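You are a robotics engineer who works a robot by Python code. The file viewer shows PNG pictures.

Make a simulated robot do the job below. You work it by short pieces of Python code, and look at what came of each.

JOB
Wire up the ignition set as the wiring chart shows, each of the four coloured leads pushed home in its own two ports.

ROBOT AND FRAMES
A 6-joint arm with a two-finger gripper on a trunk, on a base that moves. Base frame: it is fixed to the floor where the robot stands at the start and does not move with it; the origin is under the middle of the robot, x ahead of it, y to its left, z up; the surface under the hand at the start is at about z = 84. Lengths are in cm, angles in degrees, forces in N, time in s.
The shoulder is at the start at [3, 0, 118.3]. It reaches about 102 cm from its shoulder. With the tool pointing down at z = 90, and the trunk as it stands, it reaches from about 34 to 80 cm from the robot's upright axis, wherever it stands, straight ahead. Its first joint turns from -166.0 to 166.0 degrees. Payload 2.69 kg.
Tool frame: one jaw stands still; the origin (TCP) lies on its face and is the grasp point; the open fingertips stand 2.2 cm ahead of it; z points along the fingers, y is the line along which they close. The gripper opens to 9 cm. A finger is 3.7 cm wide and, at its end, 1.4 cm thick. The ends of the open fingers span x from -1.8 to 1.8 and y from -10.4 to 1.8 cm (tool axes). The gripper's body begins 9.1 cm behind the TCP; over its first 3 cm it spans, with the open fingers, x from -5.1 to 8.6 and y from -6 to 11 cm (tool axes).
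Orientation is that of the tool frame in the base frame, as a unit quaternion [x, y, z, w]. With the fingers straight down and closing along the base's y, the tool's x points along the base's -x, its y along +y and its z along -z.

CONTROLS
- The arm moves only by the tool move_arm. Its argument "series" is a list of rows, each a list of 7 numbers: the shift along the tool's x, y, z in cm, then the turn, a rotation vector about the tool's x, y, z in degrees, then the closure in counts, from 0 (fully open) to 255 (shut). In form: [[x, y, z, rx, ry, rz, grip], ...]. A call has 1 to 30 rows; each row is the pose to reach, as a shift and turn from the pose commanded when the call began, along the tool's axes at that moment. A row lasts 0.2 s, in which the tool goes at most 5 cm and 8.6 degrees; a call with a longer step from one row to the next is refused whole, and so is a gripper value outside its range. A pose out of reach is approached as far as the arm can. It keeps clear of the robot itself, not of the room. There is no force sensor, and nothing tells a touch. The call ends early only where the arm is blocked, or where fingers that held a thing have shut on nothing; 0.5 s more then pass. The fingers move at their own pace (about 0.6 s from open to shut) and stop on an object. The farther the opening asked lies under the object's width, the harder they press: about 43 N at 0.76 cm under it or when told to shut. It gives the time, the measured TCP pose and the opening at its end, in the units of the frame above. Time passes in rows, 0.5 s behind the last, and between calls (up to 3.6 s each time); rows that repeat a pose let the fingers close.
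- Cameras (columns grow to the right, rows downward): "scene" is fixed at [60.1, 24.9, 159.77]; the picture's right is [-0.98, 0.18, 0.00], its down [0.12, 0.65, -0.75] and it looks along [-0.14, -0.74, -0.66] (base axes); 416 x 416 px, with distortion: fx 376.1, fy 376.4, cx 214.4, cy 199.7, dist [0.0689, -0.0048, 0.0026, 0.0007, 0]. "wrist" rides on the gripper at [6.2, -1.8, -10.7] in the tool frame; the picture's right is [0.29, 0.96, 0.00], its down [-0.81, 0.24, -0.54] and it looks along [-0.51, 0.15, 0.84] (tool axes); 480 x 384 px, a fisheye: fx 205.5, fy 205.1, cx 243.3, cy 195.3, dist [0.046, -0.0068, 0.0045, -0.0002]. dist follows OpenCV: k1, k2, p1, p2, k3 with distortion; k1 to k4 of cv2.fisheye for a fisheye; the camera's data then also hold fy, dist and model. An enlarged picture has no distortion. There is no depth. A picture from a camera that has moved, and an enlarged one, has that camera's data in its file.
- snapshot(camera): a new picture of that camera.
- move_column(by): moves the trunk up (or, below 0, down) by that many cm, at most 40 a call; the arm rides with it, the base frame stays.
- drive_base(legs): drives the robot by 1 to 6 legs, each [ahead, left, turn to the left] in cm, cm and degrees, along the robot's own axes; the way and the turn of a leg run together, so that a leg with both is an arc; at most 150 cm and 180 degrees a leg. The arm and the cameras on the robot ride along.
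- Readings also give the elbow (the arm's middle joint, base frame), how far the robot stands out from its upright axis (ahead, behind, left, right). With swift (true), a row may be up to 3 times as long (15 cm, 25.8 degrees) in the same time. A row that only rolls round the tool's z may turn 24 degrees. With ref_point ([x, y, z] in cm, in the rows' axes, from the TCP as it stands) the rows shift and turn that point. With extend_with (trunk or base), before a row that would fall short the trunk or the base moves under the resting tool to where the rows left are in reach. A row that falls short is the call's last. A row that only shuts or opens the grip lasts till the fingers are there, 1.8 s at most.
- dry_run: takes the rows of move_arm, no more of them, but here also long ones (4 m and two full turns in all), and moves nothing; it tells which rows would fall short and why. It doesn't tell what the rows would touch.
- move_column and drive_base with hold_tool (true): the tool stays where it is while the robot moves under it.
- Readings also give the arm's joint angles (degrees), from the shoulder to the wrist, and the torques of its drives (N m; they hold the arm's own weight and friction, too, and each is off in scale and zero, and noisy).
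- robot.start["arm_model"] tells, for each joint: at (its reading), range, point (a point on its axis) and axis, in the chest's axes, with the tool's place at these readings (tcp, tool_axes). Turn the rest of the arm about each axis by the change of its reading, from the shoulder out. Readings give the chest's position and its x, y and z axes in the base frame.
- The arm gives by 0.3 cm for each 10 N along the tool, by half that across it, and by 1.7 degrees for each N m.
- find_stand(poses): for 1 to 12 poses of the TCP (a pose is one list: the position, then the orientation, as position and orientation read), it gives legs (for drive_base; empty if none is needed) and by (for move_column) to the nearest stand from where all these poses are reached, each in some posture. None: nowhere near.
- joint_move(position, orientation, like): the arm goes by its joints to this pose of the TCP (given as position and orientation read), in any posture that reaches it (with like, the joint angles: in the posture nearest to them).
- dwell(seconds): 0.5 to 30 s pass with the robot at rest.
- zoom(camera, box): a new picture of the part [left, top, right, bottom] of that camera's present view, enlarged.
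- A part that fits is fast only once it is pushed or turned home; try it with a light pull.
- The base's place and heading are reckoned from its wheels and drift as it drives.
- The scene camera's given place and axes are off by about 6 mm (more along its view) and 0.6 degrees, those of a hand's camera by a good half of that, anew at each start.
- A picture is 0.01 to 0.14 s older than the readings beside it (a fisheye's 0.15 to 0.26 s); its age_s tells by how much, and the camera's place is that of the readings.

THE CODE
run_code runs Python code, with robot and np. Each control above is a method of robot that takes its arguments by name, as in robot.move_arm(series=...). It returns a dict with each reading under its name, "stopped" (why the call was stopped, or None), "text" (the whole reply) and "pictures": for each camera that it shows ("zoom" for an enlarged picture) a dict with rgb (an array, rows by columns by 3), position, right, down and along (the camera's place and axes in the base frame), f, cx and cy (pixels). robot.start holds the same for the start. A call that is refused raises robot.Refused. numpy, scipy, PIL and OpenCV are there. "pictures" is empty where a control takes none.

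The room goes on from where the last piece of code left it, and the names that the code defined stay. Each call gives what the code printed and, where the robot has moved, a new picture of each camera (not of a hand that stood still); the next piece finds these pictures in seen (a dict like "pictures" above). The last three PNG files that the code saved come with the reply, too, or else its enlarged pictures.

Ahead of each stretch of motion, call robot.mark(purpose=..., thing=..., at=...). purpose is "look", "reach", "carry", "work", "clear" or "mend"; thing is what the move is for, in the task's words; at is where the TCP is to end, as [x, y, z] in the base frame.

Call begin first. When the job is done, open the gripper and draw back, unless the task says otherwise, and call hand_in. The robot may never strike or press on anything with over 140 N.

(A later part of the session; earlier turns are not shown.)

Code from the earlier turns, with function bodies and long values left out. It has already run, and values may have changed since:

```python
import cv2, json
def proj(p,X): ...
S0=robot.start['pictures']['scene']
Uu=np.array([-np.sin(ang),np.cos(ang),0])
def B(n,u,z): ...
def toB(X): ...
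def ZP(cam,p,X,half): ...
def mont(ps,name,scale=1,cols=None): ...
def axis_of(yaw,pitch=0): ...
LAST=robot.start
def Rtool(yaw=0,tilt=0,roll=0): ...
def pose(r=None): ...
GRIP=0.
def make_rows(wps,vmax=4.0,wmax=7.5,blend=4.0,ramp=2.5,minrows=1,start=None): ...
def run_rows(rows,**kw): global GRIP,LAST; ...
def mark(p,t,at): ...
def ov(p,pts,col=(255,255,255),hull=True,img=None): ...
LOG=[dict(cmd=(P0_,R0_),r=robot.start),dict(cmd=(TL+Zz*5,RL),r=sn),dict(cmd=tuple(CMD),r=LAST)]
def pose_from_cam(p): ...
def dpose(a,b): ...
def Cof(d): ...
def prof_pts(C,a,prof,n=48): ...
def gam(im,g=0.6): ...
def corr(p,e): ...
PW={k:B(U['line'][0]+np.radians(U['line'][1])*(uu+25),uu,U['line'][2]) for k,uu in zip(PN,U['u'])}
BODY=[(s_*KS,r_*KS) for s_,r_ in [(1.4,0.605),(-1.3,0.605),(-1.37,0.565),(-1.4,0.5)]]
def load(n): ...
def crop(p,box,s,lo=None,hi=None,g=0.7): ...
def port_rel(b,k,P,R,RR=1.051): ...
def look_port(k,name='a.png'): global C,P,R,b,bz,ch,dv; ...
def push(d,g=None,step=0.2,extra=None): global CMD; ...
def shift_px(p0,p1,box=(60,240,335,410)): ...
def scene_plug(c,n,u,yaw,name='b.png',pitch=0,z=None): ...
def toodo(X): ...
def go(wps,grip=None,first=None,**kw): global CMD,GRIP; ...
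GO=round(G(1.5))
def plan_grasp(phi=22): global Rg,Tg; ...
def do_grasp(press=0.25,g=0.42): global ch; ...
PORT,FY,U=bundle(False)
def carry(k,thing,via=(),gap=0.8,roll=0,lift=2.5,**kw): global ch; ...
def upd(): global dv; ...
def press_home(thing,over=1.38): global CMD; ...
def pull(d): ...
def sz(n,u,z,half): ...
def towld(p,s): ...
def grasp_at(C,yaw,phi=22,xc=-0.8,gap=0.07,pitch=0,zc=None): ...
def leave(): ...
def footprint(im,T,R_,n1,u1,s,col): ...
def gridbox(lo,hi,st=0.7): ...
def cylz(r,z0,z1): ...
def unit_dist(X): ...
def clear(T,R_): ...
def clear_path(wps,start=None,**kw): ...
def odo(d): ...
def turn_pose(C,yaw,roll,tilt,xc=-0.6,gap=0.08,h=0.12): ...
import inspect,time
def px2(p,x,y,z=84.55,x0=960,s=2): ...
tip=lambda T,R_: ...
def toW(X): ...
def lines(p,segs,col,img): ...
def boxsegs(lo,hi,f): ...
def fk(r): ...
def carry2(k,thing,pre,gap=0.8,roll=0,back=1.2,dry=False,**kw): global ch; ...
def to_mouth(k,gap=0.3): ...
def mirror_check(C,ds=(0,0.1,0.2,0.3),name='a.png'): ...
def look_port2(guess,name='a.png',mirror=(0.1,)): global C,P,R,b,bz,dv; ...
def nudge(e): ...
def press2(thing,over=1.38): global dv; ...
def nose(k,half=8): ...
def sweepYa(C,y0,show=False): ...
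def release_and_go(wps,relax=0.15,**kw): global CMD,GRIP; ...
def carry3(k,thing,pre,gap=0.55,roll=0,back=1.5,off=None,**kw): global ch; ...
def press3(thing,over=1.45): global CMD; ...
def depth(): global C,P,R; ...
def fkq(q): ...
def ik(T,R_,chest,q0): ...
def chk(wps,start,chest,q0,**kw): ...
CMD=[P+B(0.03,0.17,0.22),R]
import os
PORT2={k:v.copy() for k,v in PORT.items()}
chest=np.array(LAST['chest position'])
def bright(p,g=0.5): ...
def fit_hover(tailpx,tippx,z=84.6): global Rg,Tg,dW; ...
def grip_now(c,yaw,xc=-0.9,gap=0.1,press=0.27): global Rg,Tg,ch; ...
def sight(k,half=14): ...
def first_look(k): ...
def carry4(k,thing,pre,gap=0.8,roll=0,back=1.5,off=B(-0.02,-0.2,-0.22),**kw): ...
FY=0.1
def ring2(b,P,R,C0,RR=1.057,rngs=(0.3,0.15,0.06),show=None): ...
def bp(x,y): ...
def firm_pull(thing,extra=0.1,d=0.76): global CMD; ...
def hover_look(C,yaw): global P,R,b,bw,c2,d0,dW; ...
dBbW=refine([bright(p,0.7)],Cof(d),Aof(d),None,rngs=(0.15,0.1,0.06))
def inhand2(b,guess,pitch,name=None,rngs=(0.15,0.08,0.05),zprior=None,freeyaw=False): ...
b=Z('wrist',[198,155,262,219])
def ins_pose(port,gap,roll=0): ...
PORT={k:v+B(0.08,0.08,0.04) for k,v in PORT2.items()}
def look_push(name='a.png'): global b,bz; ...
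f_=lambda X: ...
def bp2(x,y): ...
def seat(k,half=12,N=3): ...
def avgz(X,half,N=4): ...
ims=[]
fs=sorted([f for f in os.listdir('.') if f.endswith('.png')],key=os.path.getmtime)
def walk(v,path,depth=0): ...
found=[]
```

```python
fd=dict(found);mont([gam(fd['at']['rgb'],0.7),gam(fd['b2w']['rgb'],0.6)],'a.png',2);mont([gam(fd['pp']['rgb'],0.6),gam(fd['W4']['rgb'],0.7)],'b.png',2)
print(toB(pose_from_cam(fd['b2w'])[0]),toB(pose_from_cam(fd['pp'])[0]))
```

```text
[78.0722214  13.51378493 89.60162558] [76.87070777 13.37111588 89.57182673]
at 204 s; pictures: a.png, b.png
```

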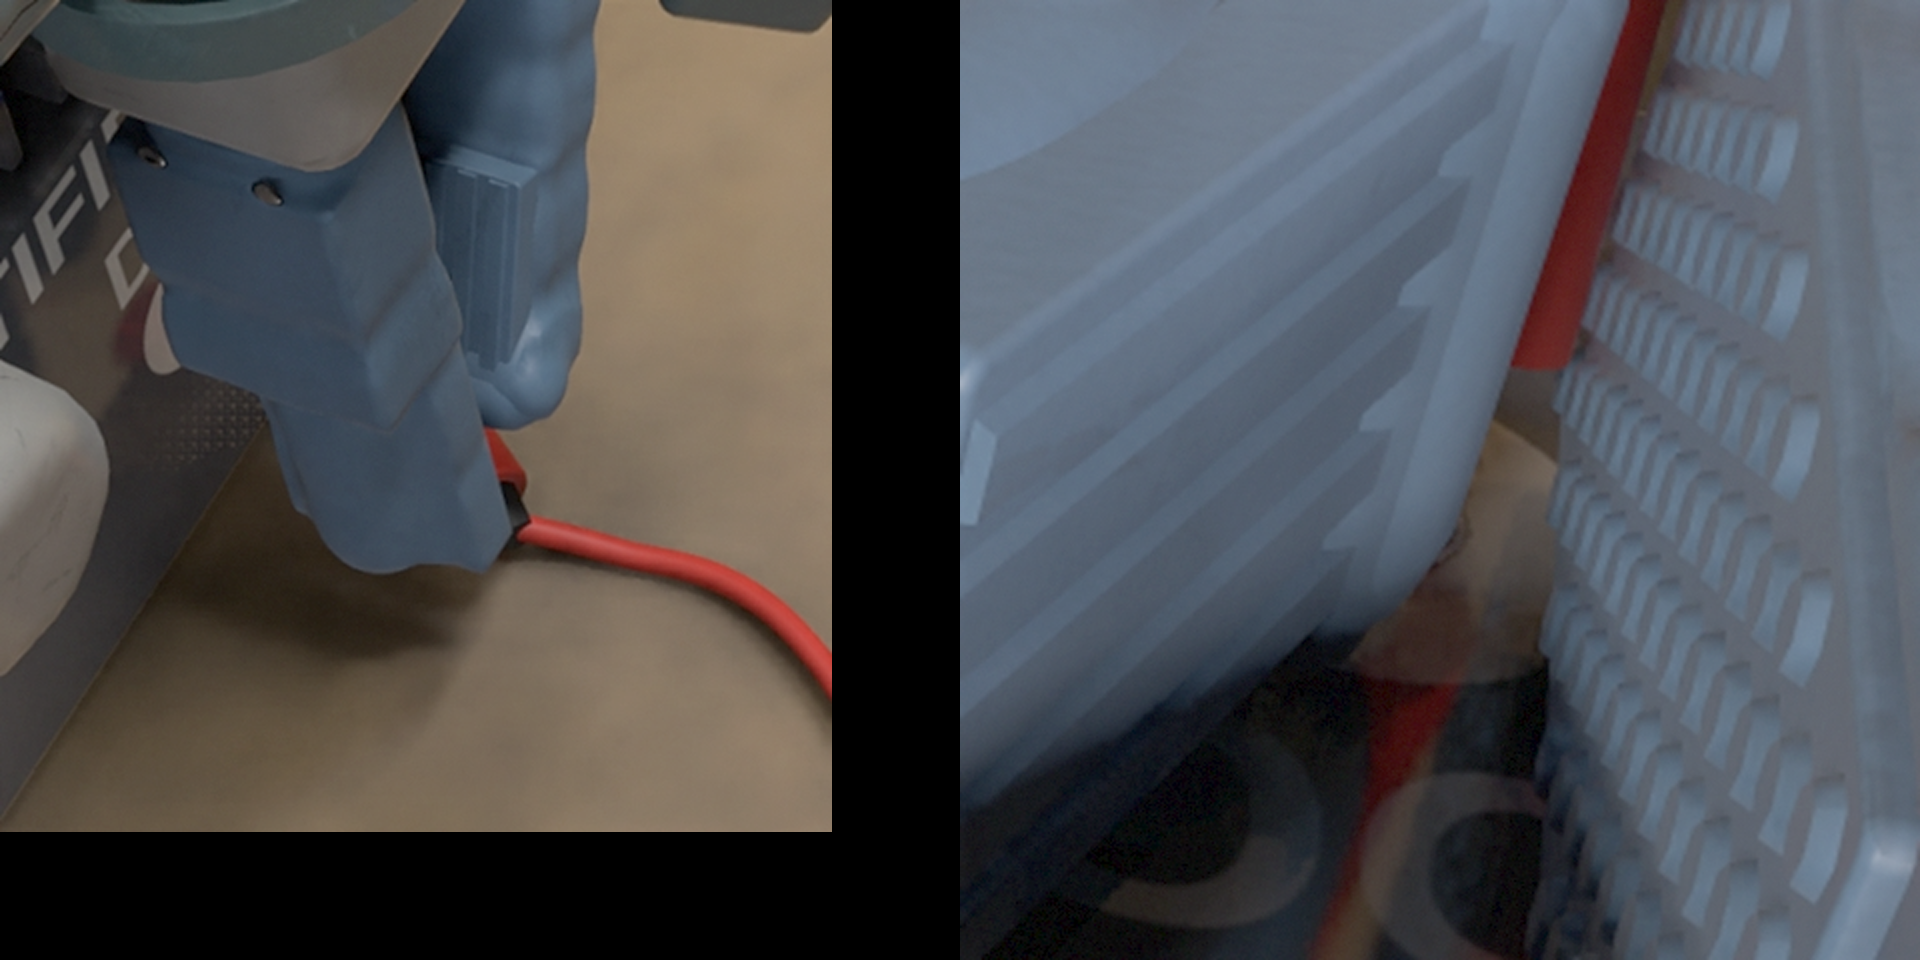

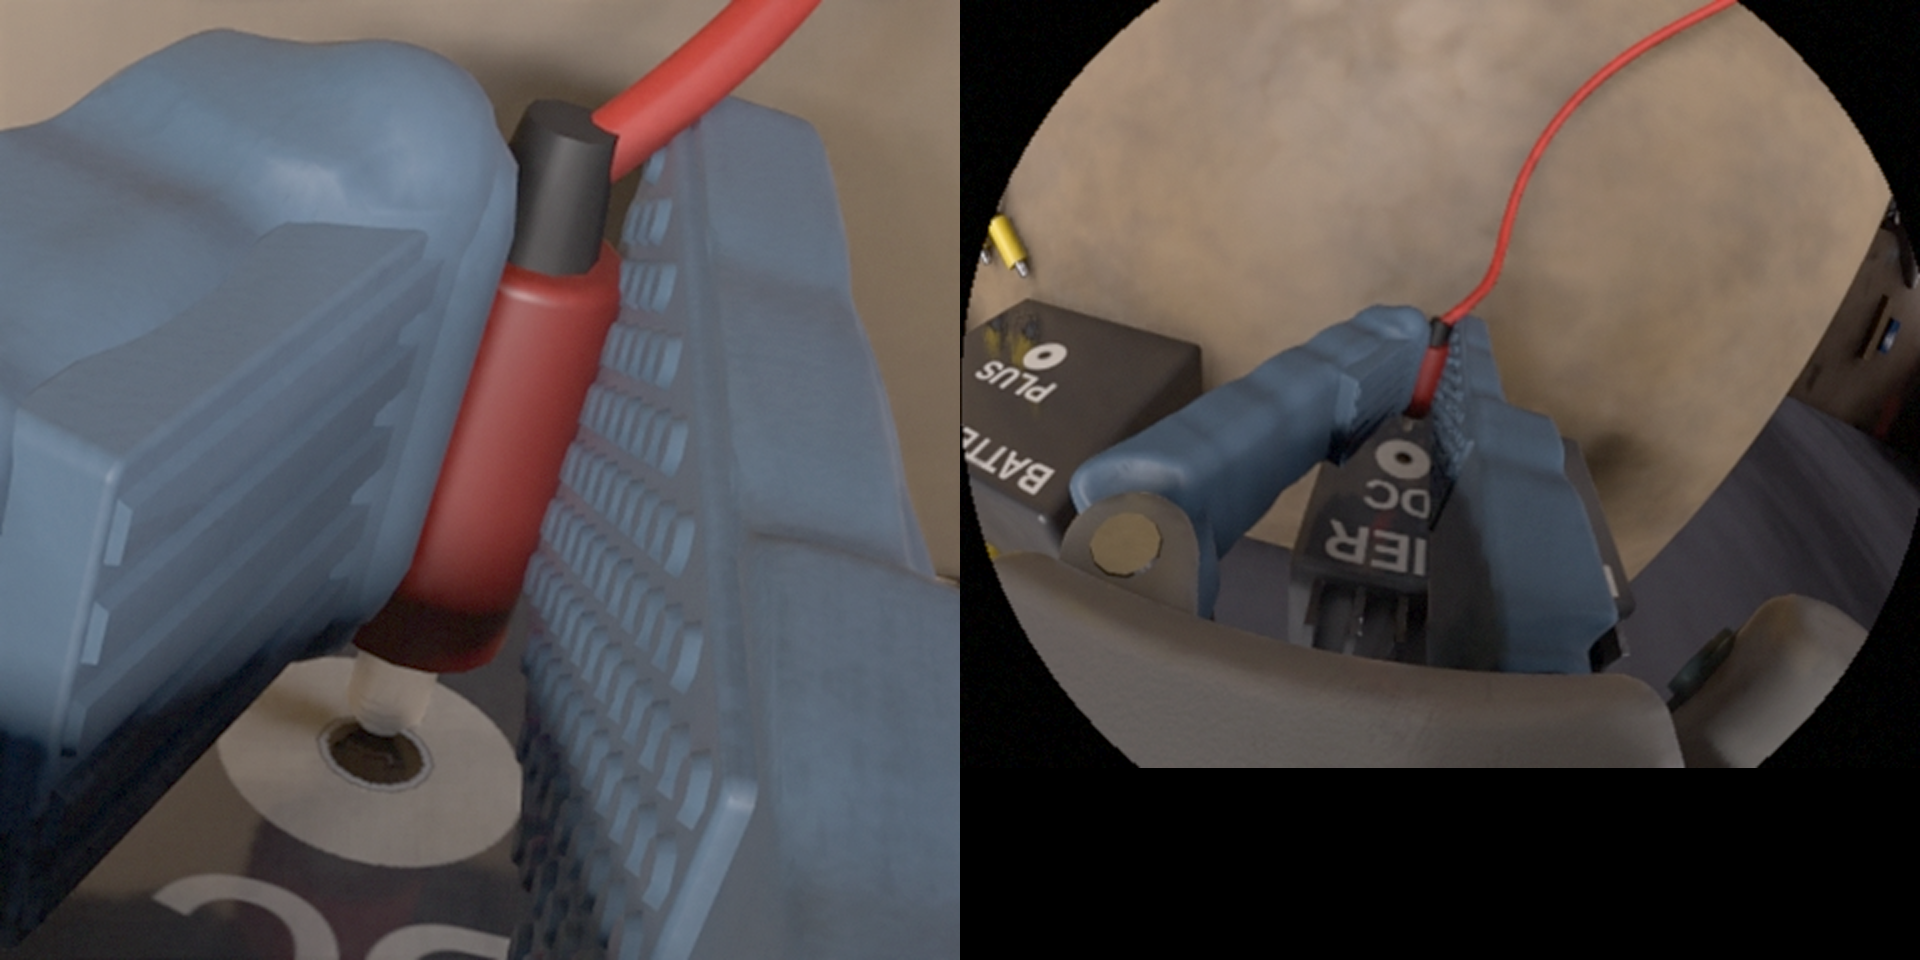

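```python
def avgp(X,half,N=6):
    ps=[corr(ZP('scene',corr(S0,U['sc']),X,half),U['sc']) for _ in range(N)];p=dict(ps[0]);p['rgb']=np.mean([q['rgb'] for q in ps],0);return p
REF={}
ims=[]
for k in ('AC','DC','PLUS','CHARGE'):
    p=avgp(PW[k],15);REF[k]=p;x=p['rgb']+4.;c=(x[...,0]-x[...,2])/(x[...,0]+x[...,2]);c=cv2.GaussianBlur(c,(0,0),0.8);lo=np.percentile(c,10)
    img=np.repeat((np.clip((c-lo)/0.45,0,1)**0.7*255).astype(np.uint8)[...,None],3,2).copy();ax=axis_of(-U['line'][1])
    img=ov(p,np.vstack([prof_pts(PW[k]-ax*1.41,ax,BODY),prof_pts(PW[k]+ax*1.41,-ax,BODY)]),(255,0,0),img=img);ims.append(img)
mont(ims[:2],'a.png',2.3);mont(ims[2:],'b.png',2.3)
```

```text
at 204 s; pictures: a.png, b.png
```

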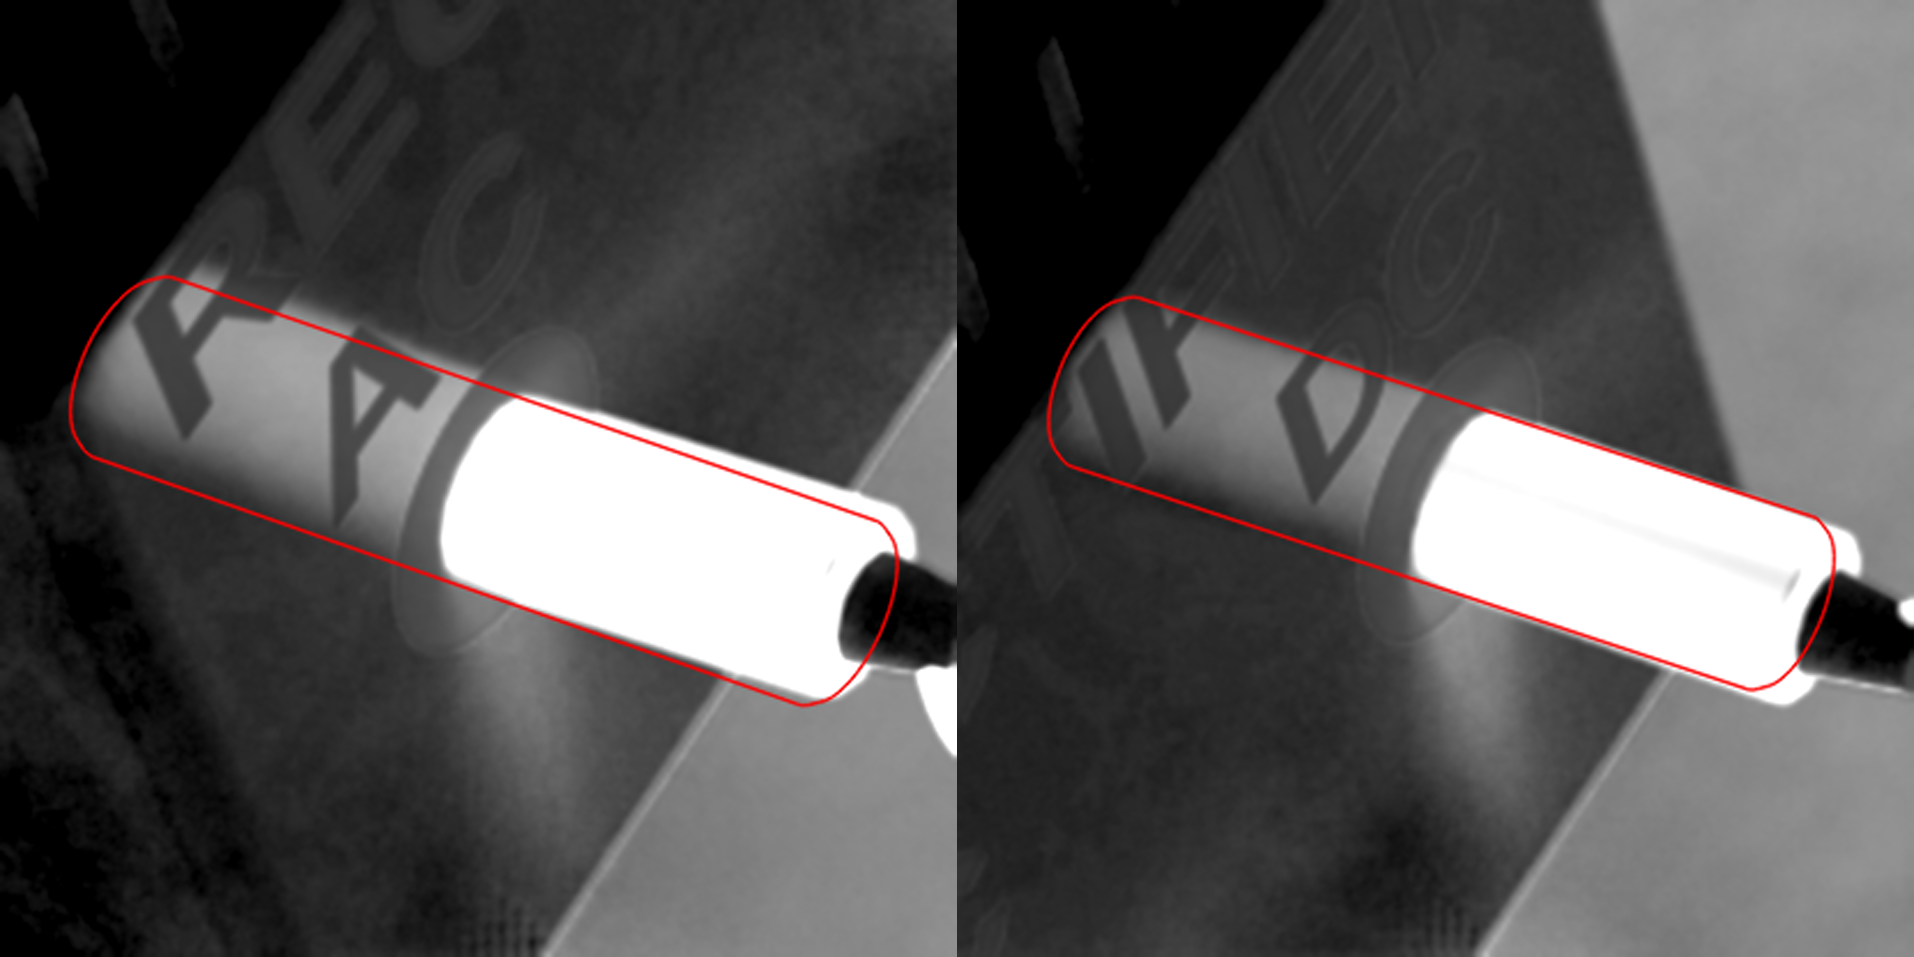

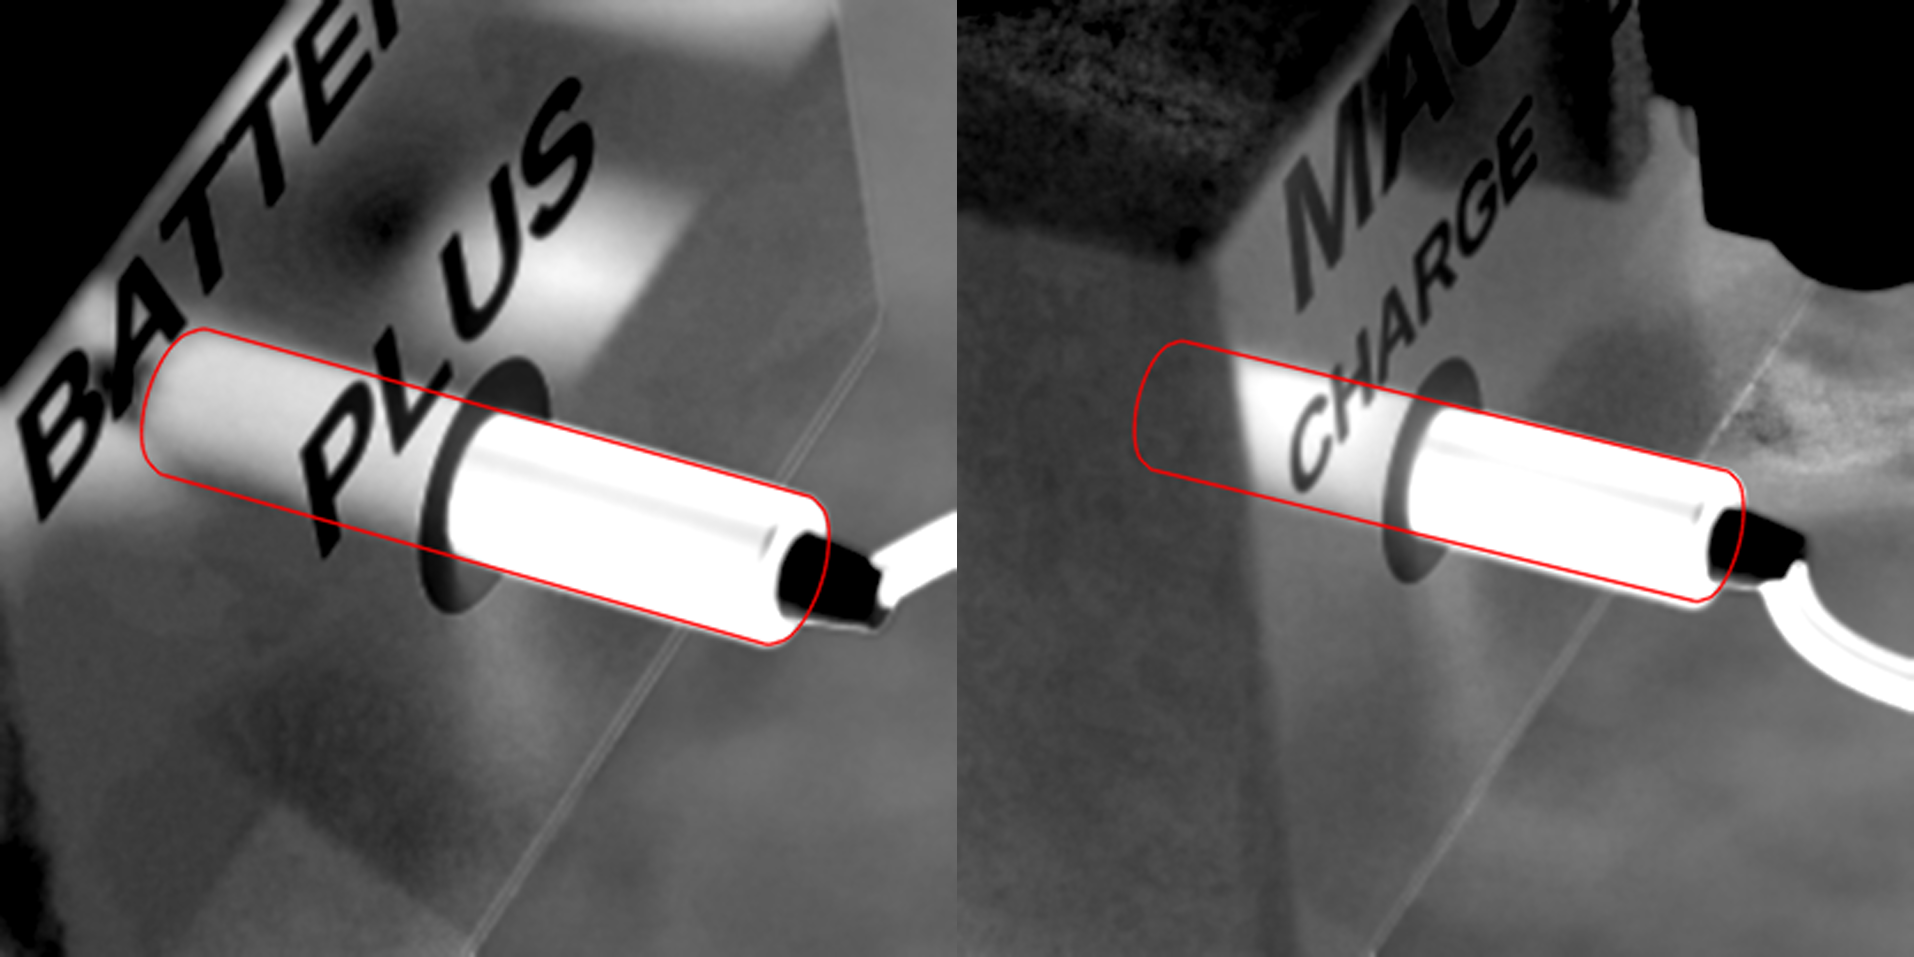

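```python
for i,l in enumerate(LOG):
    r=l['r'];pb=toB(np.array(r['position']))
    if pb[0]>75 and 89<pb[2]<90.5 and r['clock']>50:
        P_,R_=pose(r);a_=toB(R_.apply([-1,0,0]));print(r['clock'],pb.round(2),'pitch %.2f yaw %.2f'%(np.degrees(np.arcsin(a_[2])),np.degrees(np.arctan2(a_[1],a_[0]))),r['opening'],r['joint torques'][5])
P_,R_=pose();a_=toB(R_.apply([-1,0,0]));print('now',np.degrees(np.arcsin(a_[2])),np.degrees(np.arctan2(a_[1],a_[0])))
```

```text
59.1 [76.44 13.4  89.53] pitch -0.08 yaw -0.33 0.88 -0.21
60.1 [76.9  13.51 89.83] pitch 0.00 yaw -0.33 0.88 -0.03
61.0 [76.81 13.57 89.76] pitch -0.11 yaw -0.33 0.88 -0.45
61.5 [77.11 13.41 89.73] pitch -0.22 yaw -0.44 0.88 -1.24
62.2 [77.31 13.46 89.67] pitch -0.33 yaw -0.44 0.88 -1.78
63.5 [77.65 13.44 89.84] pitch -0.14 yaw 0.03 0.8 -2.2
64.4 [77.86 13.58 89.75] pitch -0.25 yaw -0.19 0.8 -2.2
65.1 [77.88 13.58 89.77] pitch -0.36 yaw -0.30 0.76 -3.72
65.9 [77.88 13.56 89.75] pitch -0.17 yaw -0.08 0.76 -0.95
66.5 [77.86 13.57 89.77] pitch 0.30 yaw -0.08 0.7 0.88
74.7 [75.96 -3.51 89.84] pitch 0.11 yaw -0.19 0.86 -0.15
75.9 [76.89 -3.54 89.74] pitch 0.14 yaw -0.33 0.86 -0.4
78.2 [77.81 -3.53 89.78] pitch 0.36 yaw -0.30 0.86 -0.37
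78.7 [77.8  -3.54 89.77] pitch 0.47 yaw -0.33 0.86 1.04
115.5 [ 75.67 -22.47  89.32] pitch -0.28 yaw -0.08 0.88 -0.07
116.3 [ 76.37 -22.27  89.92] pitch -0.28 yaw -0.08 0.88 -0.03
117.2 [ 76.28 -22.31  89.61] pitch -0.14 yaw -0.08 0.88 -0.14
119.6 [ 77.22 -22.28  89.78] pitch -0.75 yaw -0.33 0.85 -3.71
120.4 [ 77.2  -22.27  89.76] pitch -0.14 yaw -0.19 0.85 0.19
121.0 [ 77.19 -22.27  89.74] pitch 0.11 yaw -0.08 0.85 1.88
133.6 [75.99 19.43 89.62] pitch -0.06 yaw 0.03 0.89 -0.17
134.6 [76.39 19.28 89.57] pitch 0.05 yaw 0.03 0.89 -0.2
138.8 [77.51 19.46 89.72] pitch 0.05 yaw -0.08 0.89 0.51
163.6 [ 75.82 -62.47  89.91] pitch -0.11 yaw 0.03 0.8 -0.2
164.8 [ 76.59 -62.49  89.86] pitch 0.00 yaw 0.03 0.8 -0.11
181.6 [ 75.53 -45.6   89.65] pitch 6.70 yaw 1.52 1.0 -0.36
182.9 [ 75.96 -45.3   89.63] pitch 6.70 yaw 1.63 1.0 -0.29
200.1 [ 76.03 -28.68  89.95] pitch 0.22 yaw 0.28 0.88 -0.02
201.0 [ 76.63 -28.64  89.91] pitch 0.22 yaw 0.28 0.88 -0.14
now 0.33178489518009874 -0.07983515957675028
at 204 s; pictures: none, as the robot has not moved
```

```python
CBb=Cof(dBbW)+B(-0.22,0,0);TBb,RBb=grasp_at(CBb,120,xc=-1.0,gap=0.12)
def off_port(relax):
    c=[CMD[0]+axis_of(FY)*relax,CMD[1]];return c,[(c[0]+B(0,0.3,0.15),c[1],GO),(c[0]+B(0,0.3,1.8),c[1],GO),(c[0]+B(-1.5,0.3,4.8),c[1],GO)]
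def release2(wps,relax=0.15,side=0.25,**kw):
    global CMD,GRIP
    Ri=CMD[1].inv();v0=Ri.apply(axis_of(FY)*relax);s1=axis_of(FY)*relax+Uu*side;v=Ri.apply(s1);g0=GRIP;GRIP=float(round(GO))
    rows=make_rows(wps,start=(CMD[0]+s1,CMD[1]),**kw)
    rows=([[*v0,0,0,0,g0]] if relax else [])+[[*v0,0,0,0,GRIP],[*v,0,0,0,GRIP]]+[[r[0]+v[0],r[1]+v[1],r[2]+v[2]]+r[3:] for r in rows];rows.append(rows[-1])
    rows=[[float(x) for x in r] for r in rows]
    if len(rows)>30: GRIP=g0;raise ValueError(len(rows))
    r=run_rows(rows);CMD=[np.array(wps[-1][0],float),wps[-1][1]];LOG.append(dict(cmd=tuple(CMD),r=r));print('  rows',len(rows),'err',dpose(pose(r),CMD))
    if r['stopped']: CMD=list(pose(r));raise RuntimeError(r['stopped'])
c0,w0=off_port(0.15)
w1=w0[1:]+[(B(68,-30,98),Rtool(25,0,5),GO),(TBb+B(2,0,7),Rtool(116,0,22),GO),(TBb+B(0.15,0.3,1.4),RBb,GO)]
kw=dict(vmax=3.2,wmax=8.3,blend=3,ramp=3)
print(clear_path(w1,start=c0,blend=3));q=chk(w1,c0,chest,LAST['joint angles'],**kw)
mark('reach','second plug of the blue lead',TBb)
release2(w1,**kw)
hover_look(CBb,120)
mont([seat(k) for k in ('CHARGE','PULSE','INPUT','OUTPUT')],'b.png',1.15)
```

```text
(0.51, 'fix', 'mag')
rows 21 
 min [  9.4  39.9   0.   60.6  -5.2  39.7 -94.4   0. ] 
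 max [ 17.2  64.2   0.  116.7   7.7  56.1  14.5   0. ] 
 step [1.2 4.5 0.  7.3 2.1 3.6 9.8 0. ] 
 end [  9.4  45.6   0.  116.7  -5.2  39.7 -94.4   0. ]
t 209.8 TCP(n,u,z) [ 44.81 -34.04  87.26] open 1.45 stopped None 
  j [9.0, 45.1, 0.0, 117.6, -5.4, 38.9, -94.3] tq [1.26, -20.96, 0.45, -5.72, 0.1, 0.63, -0.04] trunk [-25.2, 28.8]
  rows 25 err [-0.04 -0.18 -0.1   0.05 -0.14  0.14]
{'n': 44.408, 'u': -33.23, 'z': 84.573, 'yaw': 122.858, 'pitch': 0.0, 'res': 0.005, 'N': 91.0} [-0.9  -1.07  2.38]
{'n': 44.264, 'u': -33.163, 'z': 84.402, 'yaw': 122.776, 'pitch': 0.0, 'res': 0.005, 'N': 89.0} [-1.03 -1.05  2.58]
in hand [-1.29  -0.953  3.007] [0.028, 0.01, 0.018, 0.033]
CHARGE gap 0.017 dz 0.005 pitch 1.10 res 0.0049
PULSE gap 0.014 dz 0.013 pitch -0.04 res 0.0034
INPUT gap 0.029 dz 0.020 pitch -1.41 res 0.0039
OUTPUT gap 0.039 dz 0.026 pitch -0.66 res 0.0032
at 210 s; pictures: scene, wrist, a.png, b.png
```

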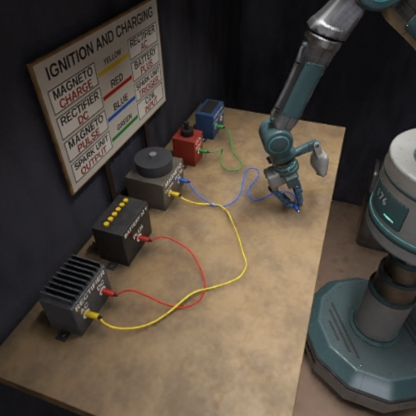

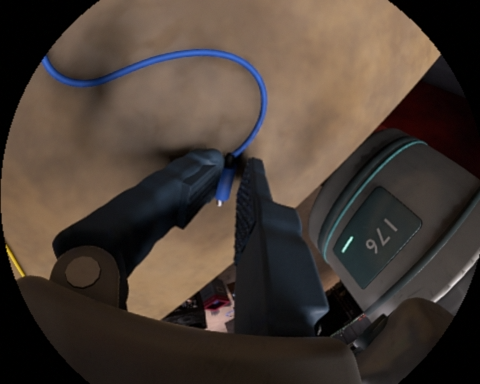

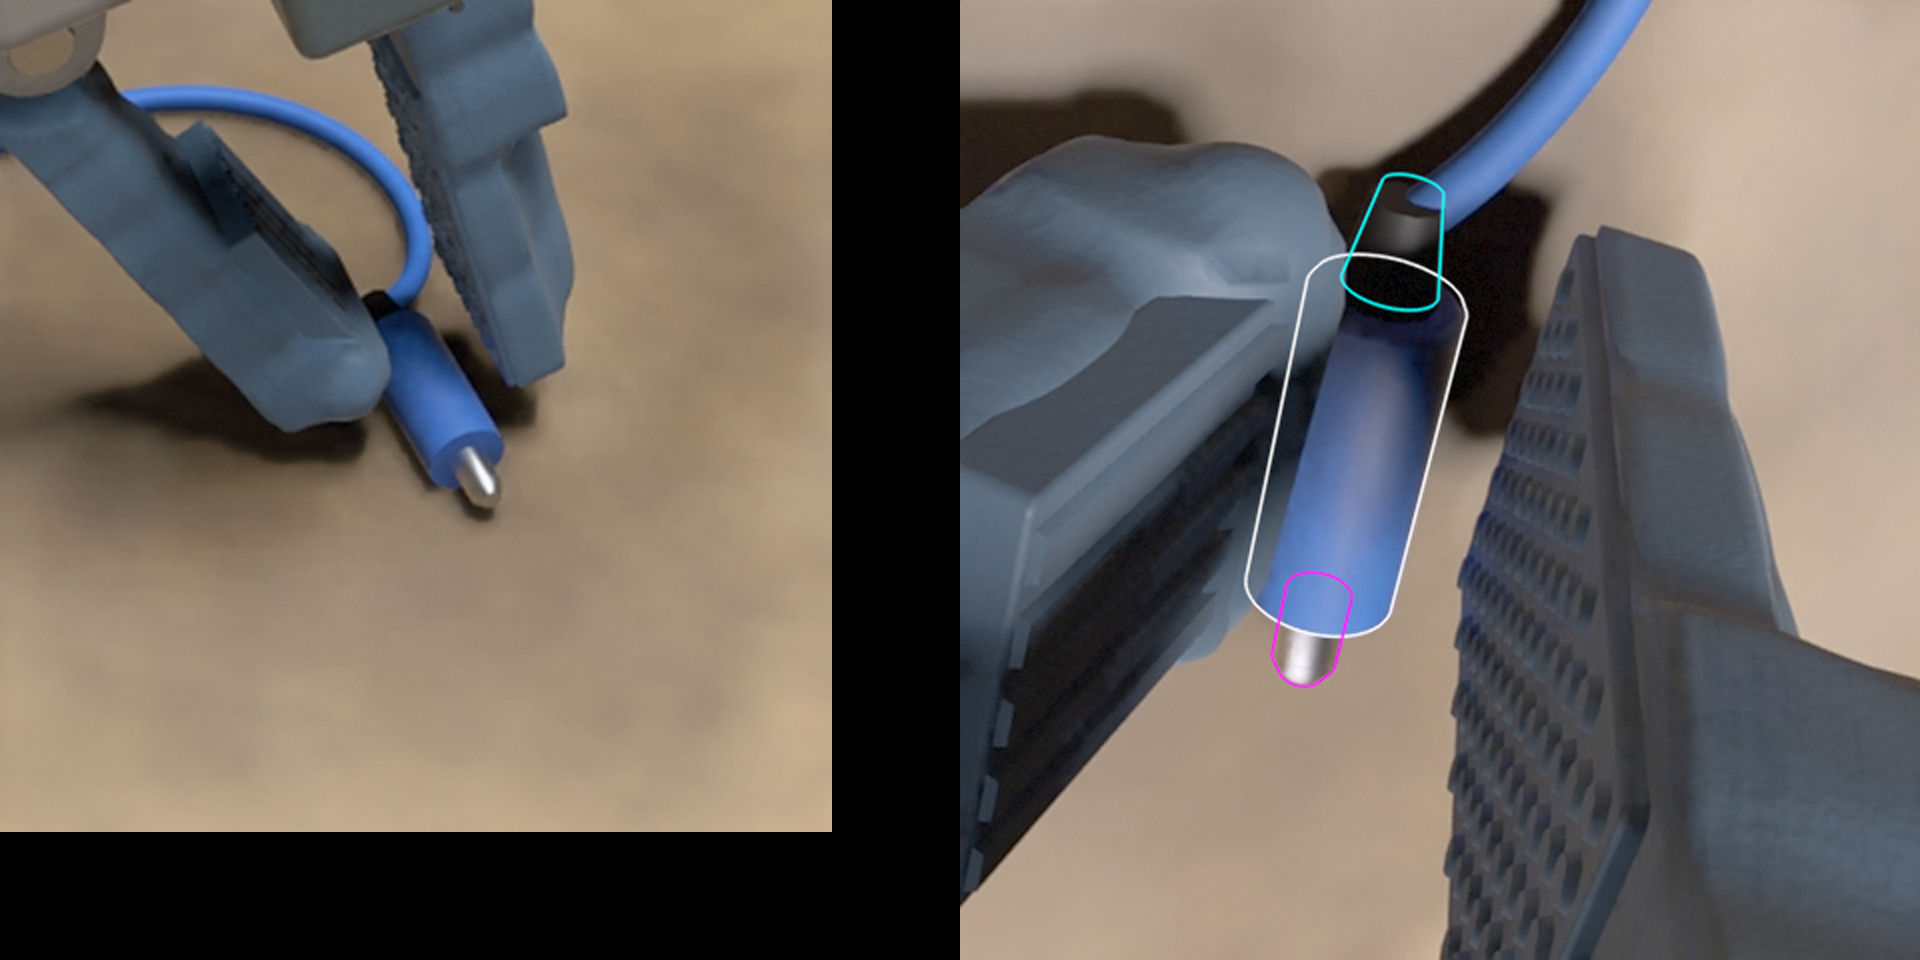

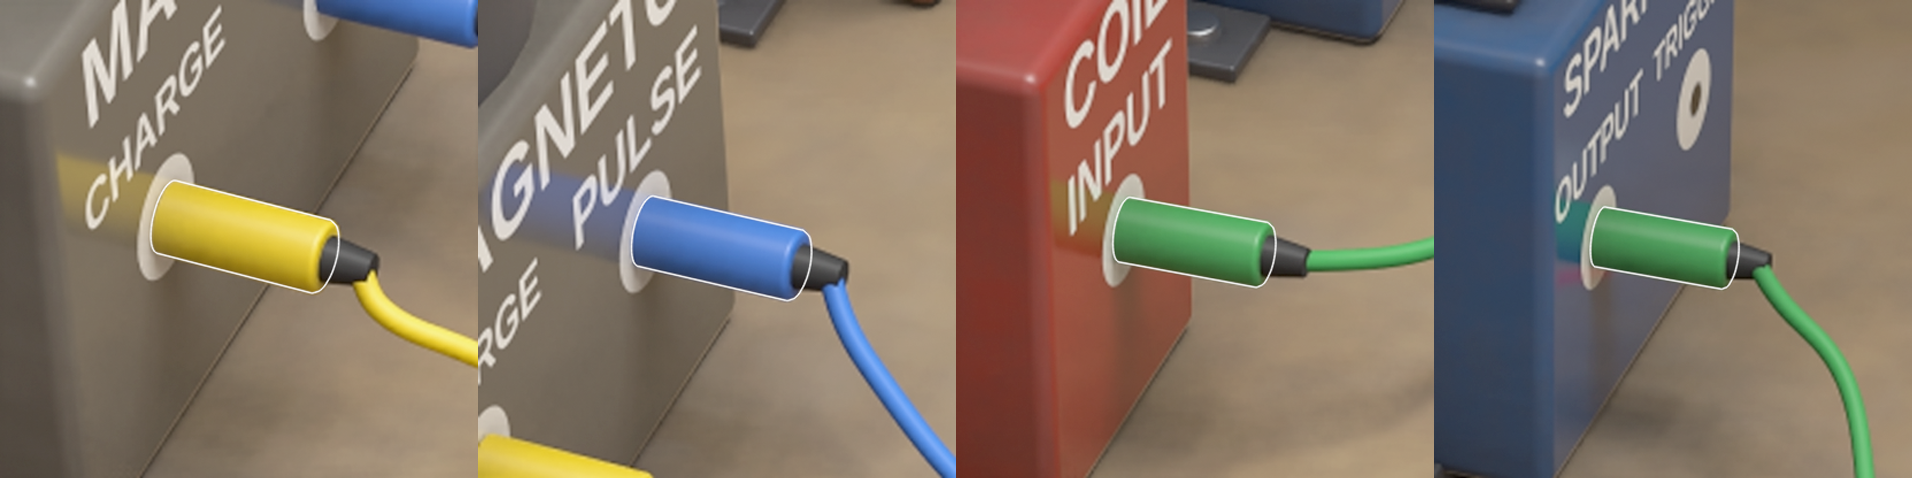

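```python
grip_now([-0.94,-1.07,2.4],122.9,xc=-1.0,gap=0.12)
ch2,ah2,pt=inhand2(b,(-1.0,-0.585,1.3),0,'b.png',rngs=(0.25,0.12,0.06),zprior=1.3)
```

```text
to go [-0.01 -0.09 -1.24 -0.07  0.09  2.8 ] TCP [ 44.76 -34.15  85.94]
t 211.6 TCP(n,u,z) [ 44.8  -34.08  86.05] open 0.86 stopped None 
  j [8.4, 46.9, 0.0, 116.8, -6.9, 38.0, -95.2] tq [1.37, -17.05, 0.28, -5.28, 0.12, -0.09, 0.01] trunk [-25.2, 28.8]
  rows 7 err [-0.03 -0.13  0.2   0.11 -0.05  0.3 ]
in hand [-1.095 -0.572  1.385] [0.007, 0.003, 0.02, 0.008]
h 1.4988918238860247
in hand [-1.059 -0.572  1.335  0.264  0.045] [0.008, 0.005, 0.023, 0.015]
at 212 s; pictures: scene, wrist, a.png, b.png
```

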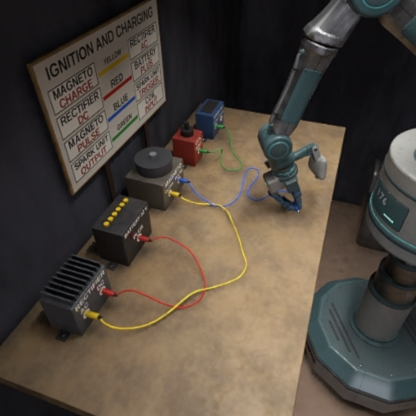

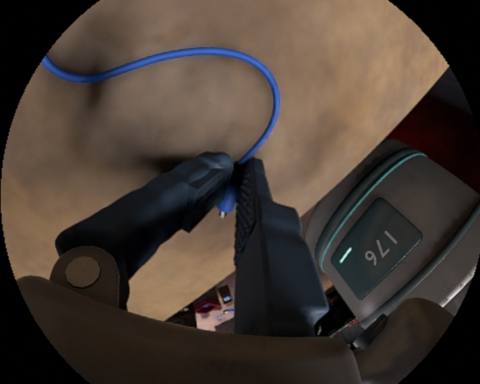

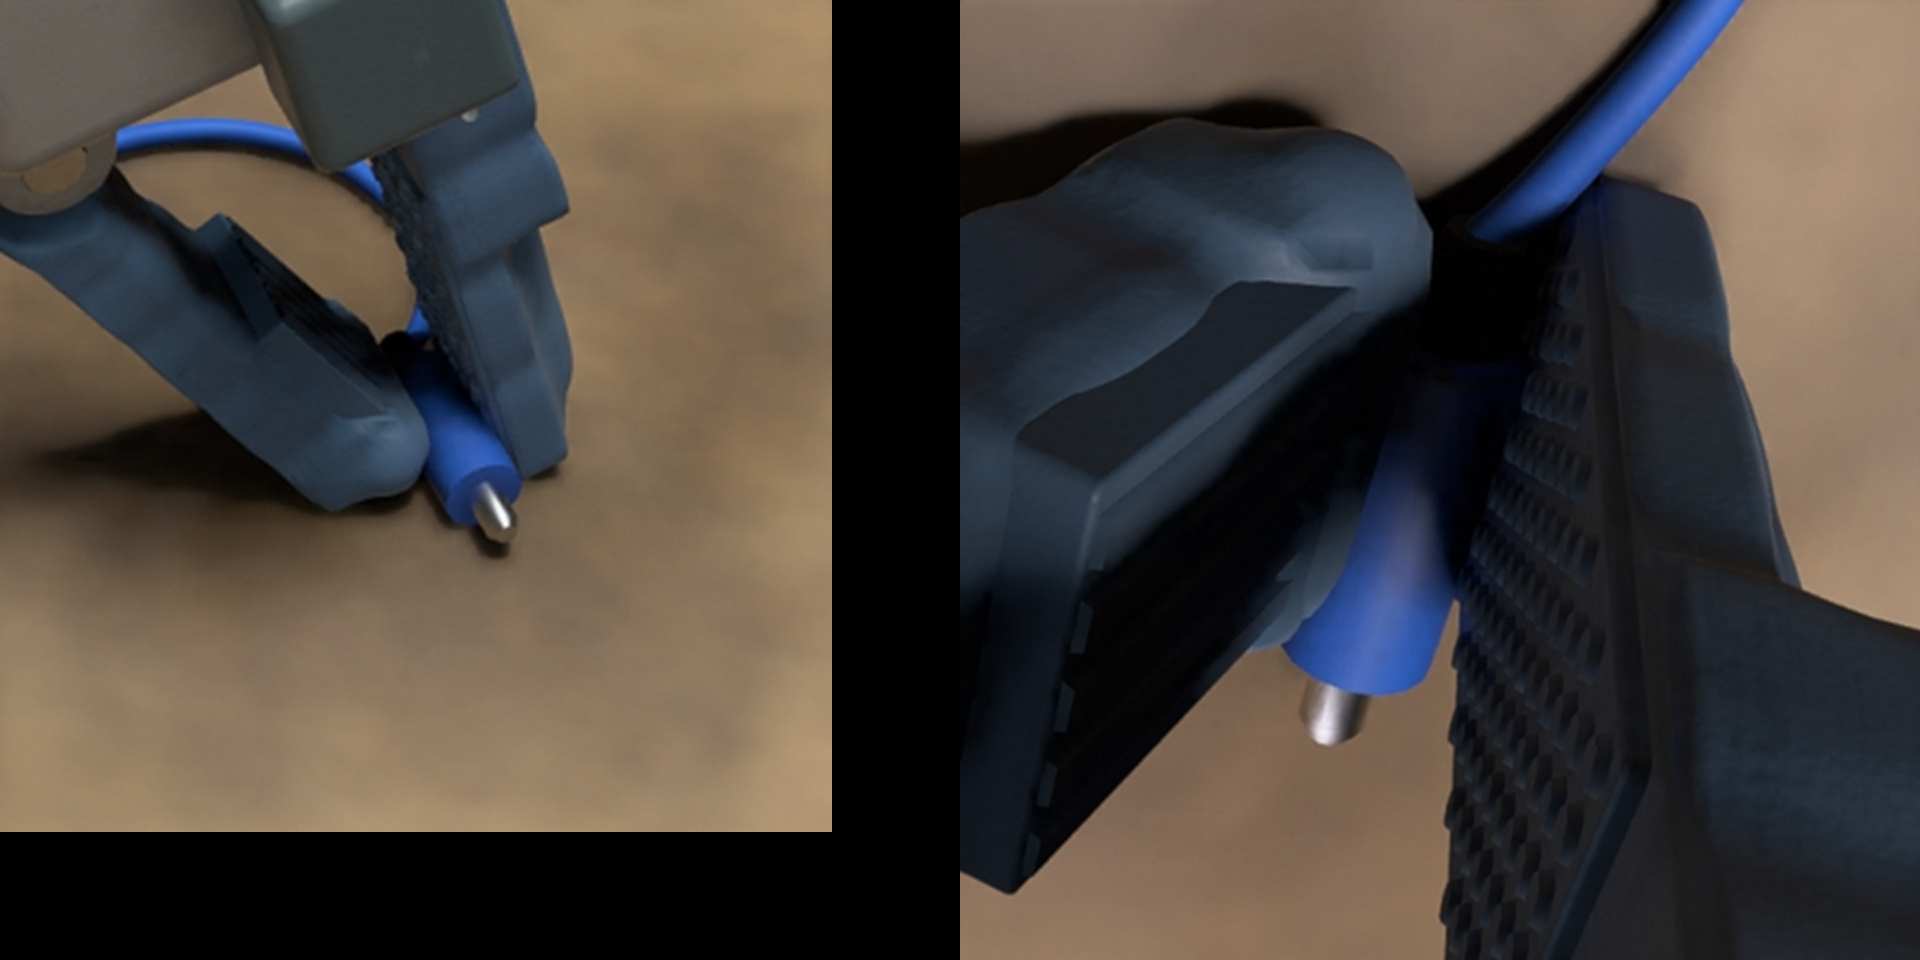

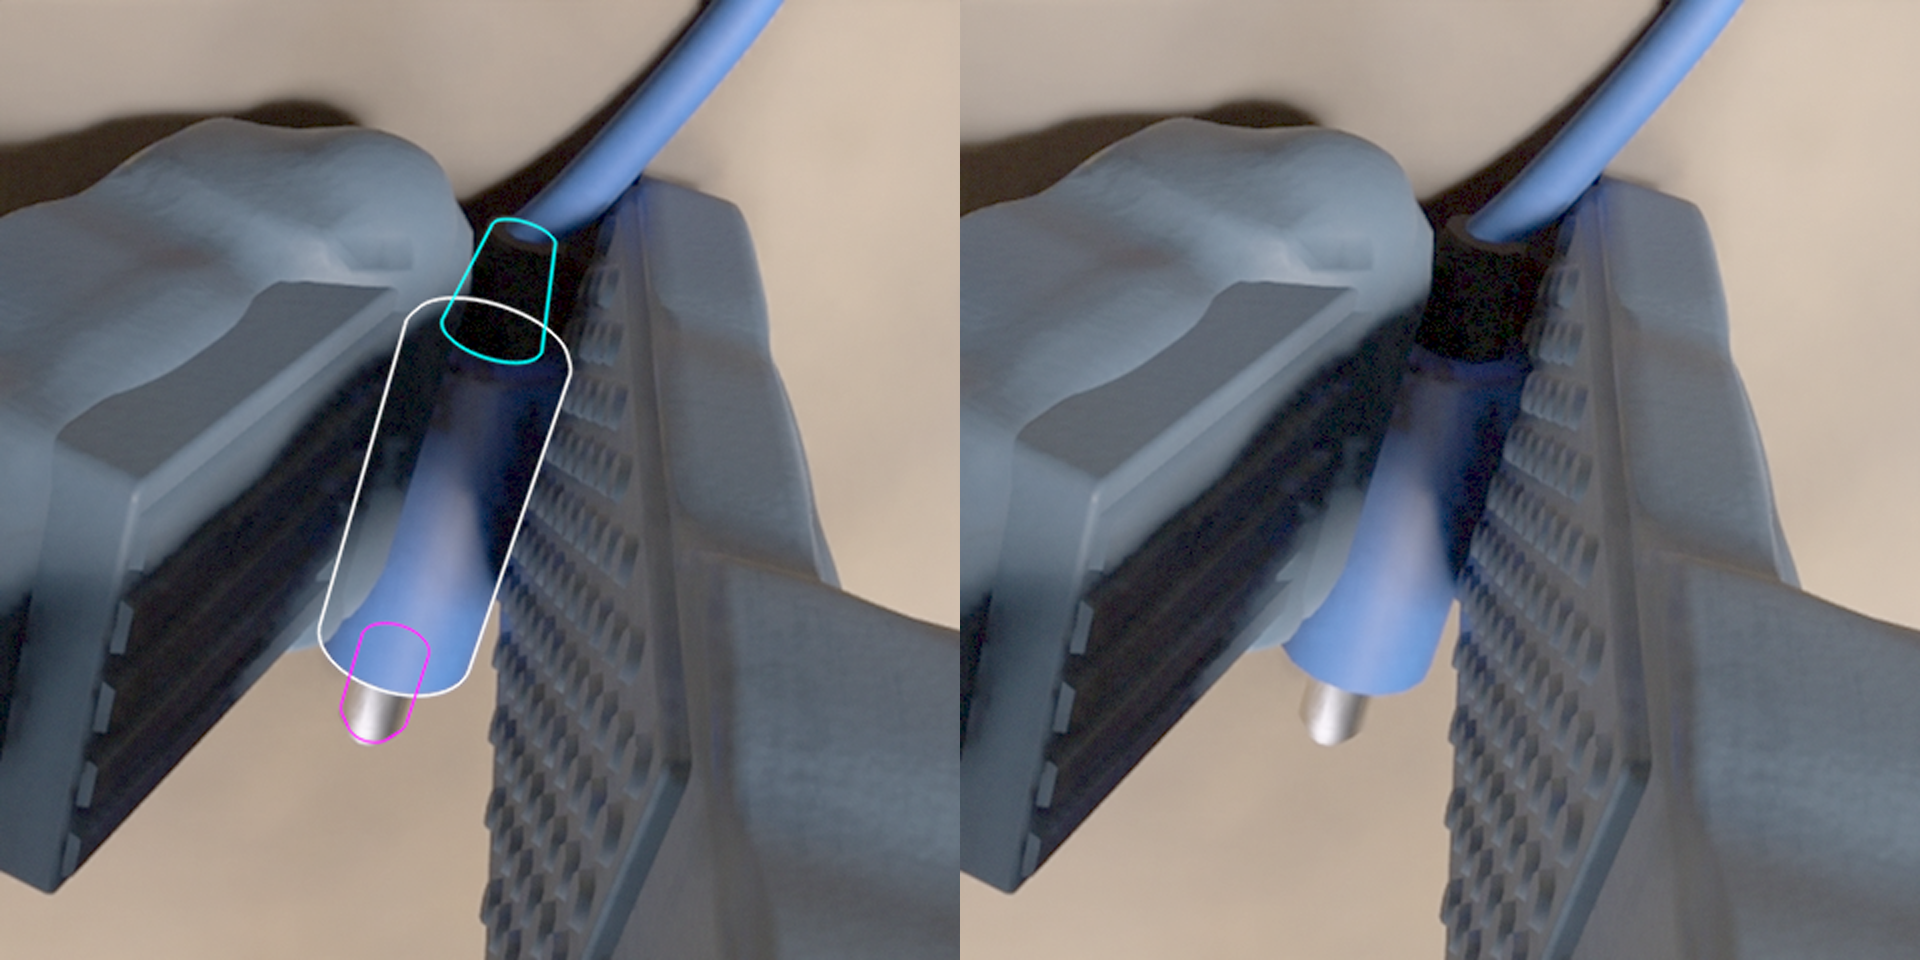

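```python
ch=np.array([-1.06,-0.578,1.34]);ah=np.array([-1.,0,0]);PORT['TRIGGER']=PORT2['TRIGGER']+B(0.11,0.09,0.05)
carry4('TRIGGER','second plug of the blue lead to Spark unit TRIGGER',[(CMD[0]+B(0.4,-0.5,3.5),CMD[1]),(B(50,-38,100),Rtool(72,0,14)),(B(58,-50,101),Rtool(18,0,4)),(B(69.5,-67.5,94),None)],gap=0.8,off=B(0,-0.24,-0.05),vmax=3.2,wmax=8,blend=4,ramp=3.5)
```

```text
clear (2.59, 'fix', 'spark') home [(0.89, 'fix', 'spark'), (0.89, 'mov', 'spark'), (2.47, 'cheek', 'spark'), (3.95, 'body', 'spark')]
rows 27 
 min [  9.1  28.7   0.   62.8  -6.9  38.8 -95.9   0. ] 
 max [ 49.3  63.8   0.  117.2   8.4  53.5 -18.3   0. ] 
 step [2.3 4.6 0.  6.5 2.6 1.9 6.6 0. ] 
 end [ 48.6  63.8   0.   62.8  -0.   53.5 -18.3   0. ]
t 218.0 TCP(n,u,z) [ 75.77 -68.43  89.81] open 0.87 stopped None 
  j [48.1, 62.9, 0.0, 64.1, 0.1, 53.0, -18.7] tq [0.95, -30.34, 0.33, -10.65, 0.02, -0.09, 0.05] trunk [-25.2, 28.8]
  rows 28 err [ 0.03 -0.21 -0.01  0.05  0.25  0.29]
hole [ 79.9  -68.98  88.58] 0.66
in hand [-1.289 -0.534  1.707 -3.039  0.437] [0.002, 0.005, 0.01, 0.027]
ring2 [ 80.12 -68.96  88.38] res 0.0038 N 115
port - pin tip [ 0.96  0.06 -0.  ]
at 218 s; pictures: scene, wrist, a.png
```

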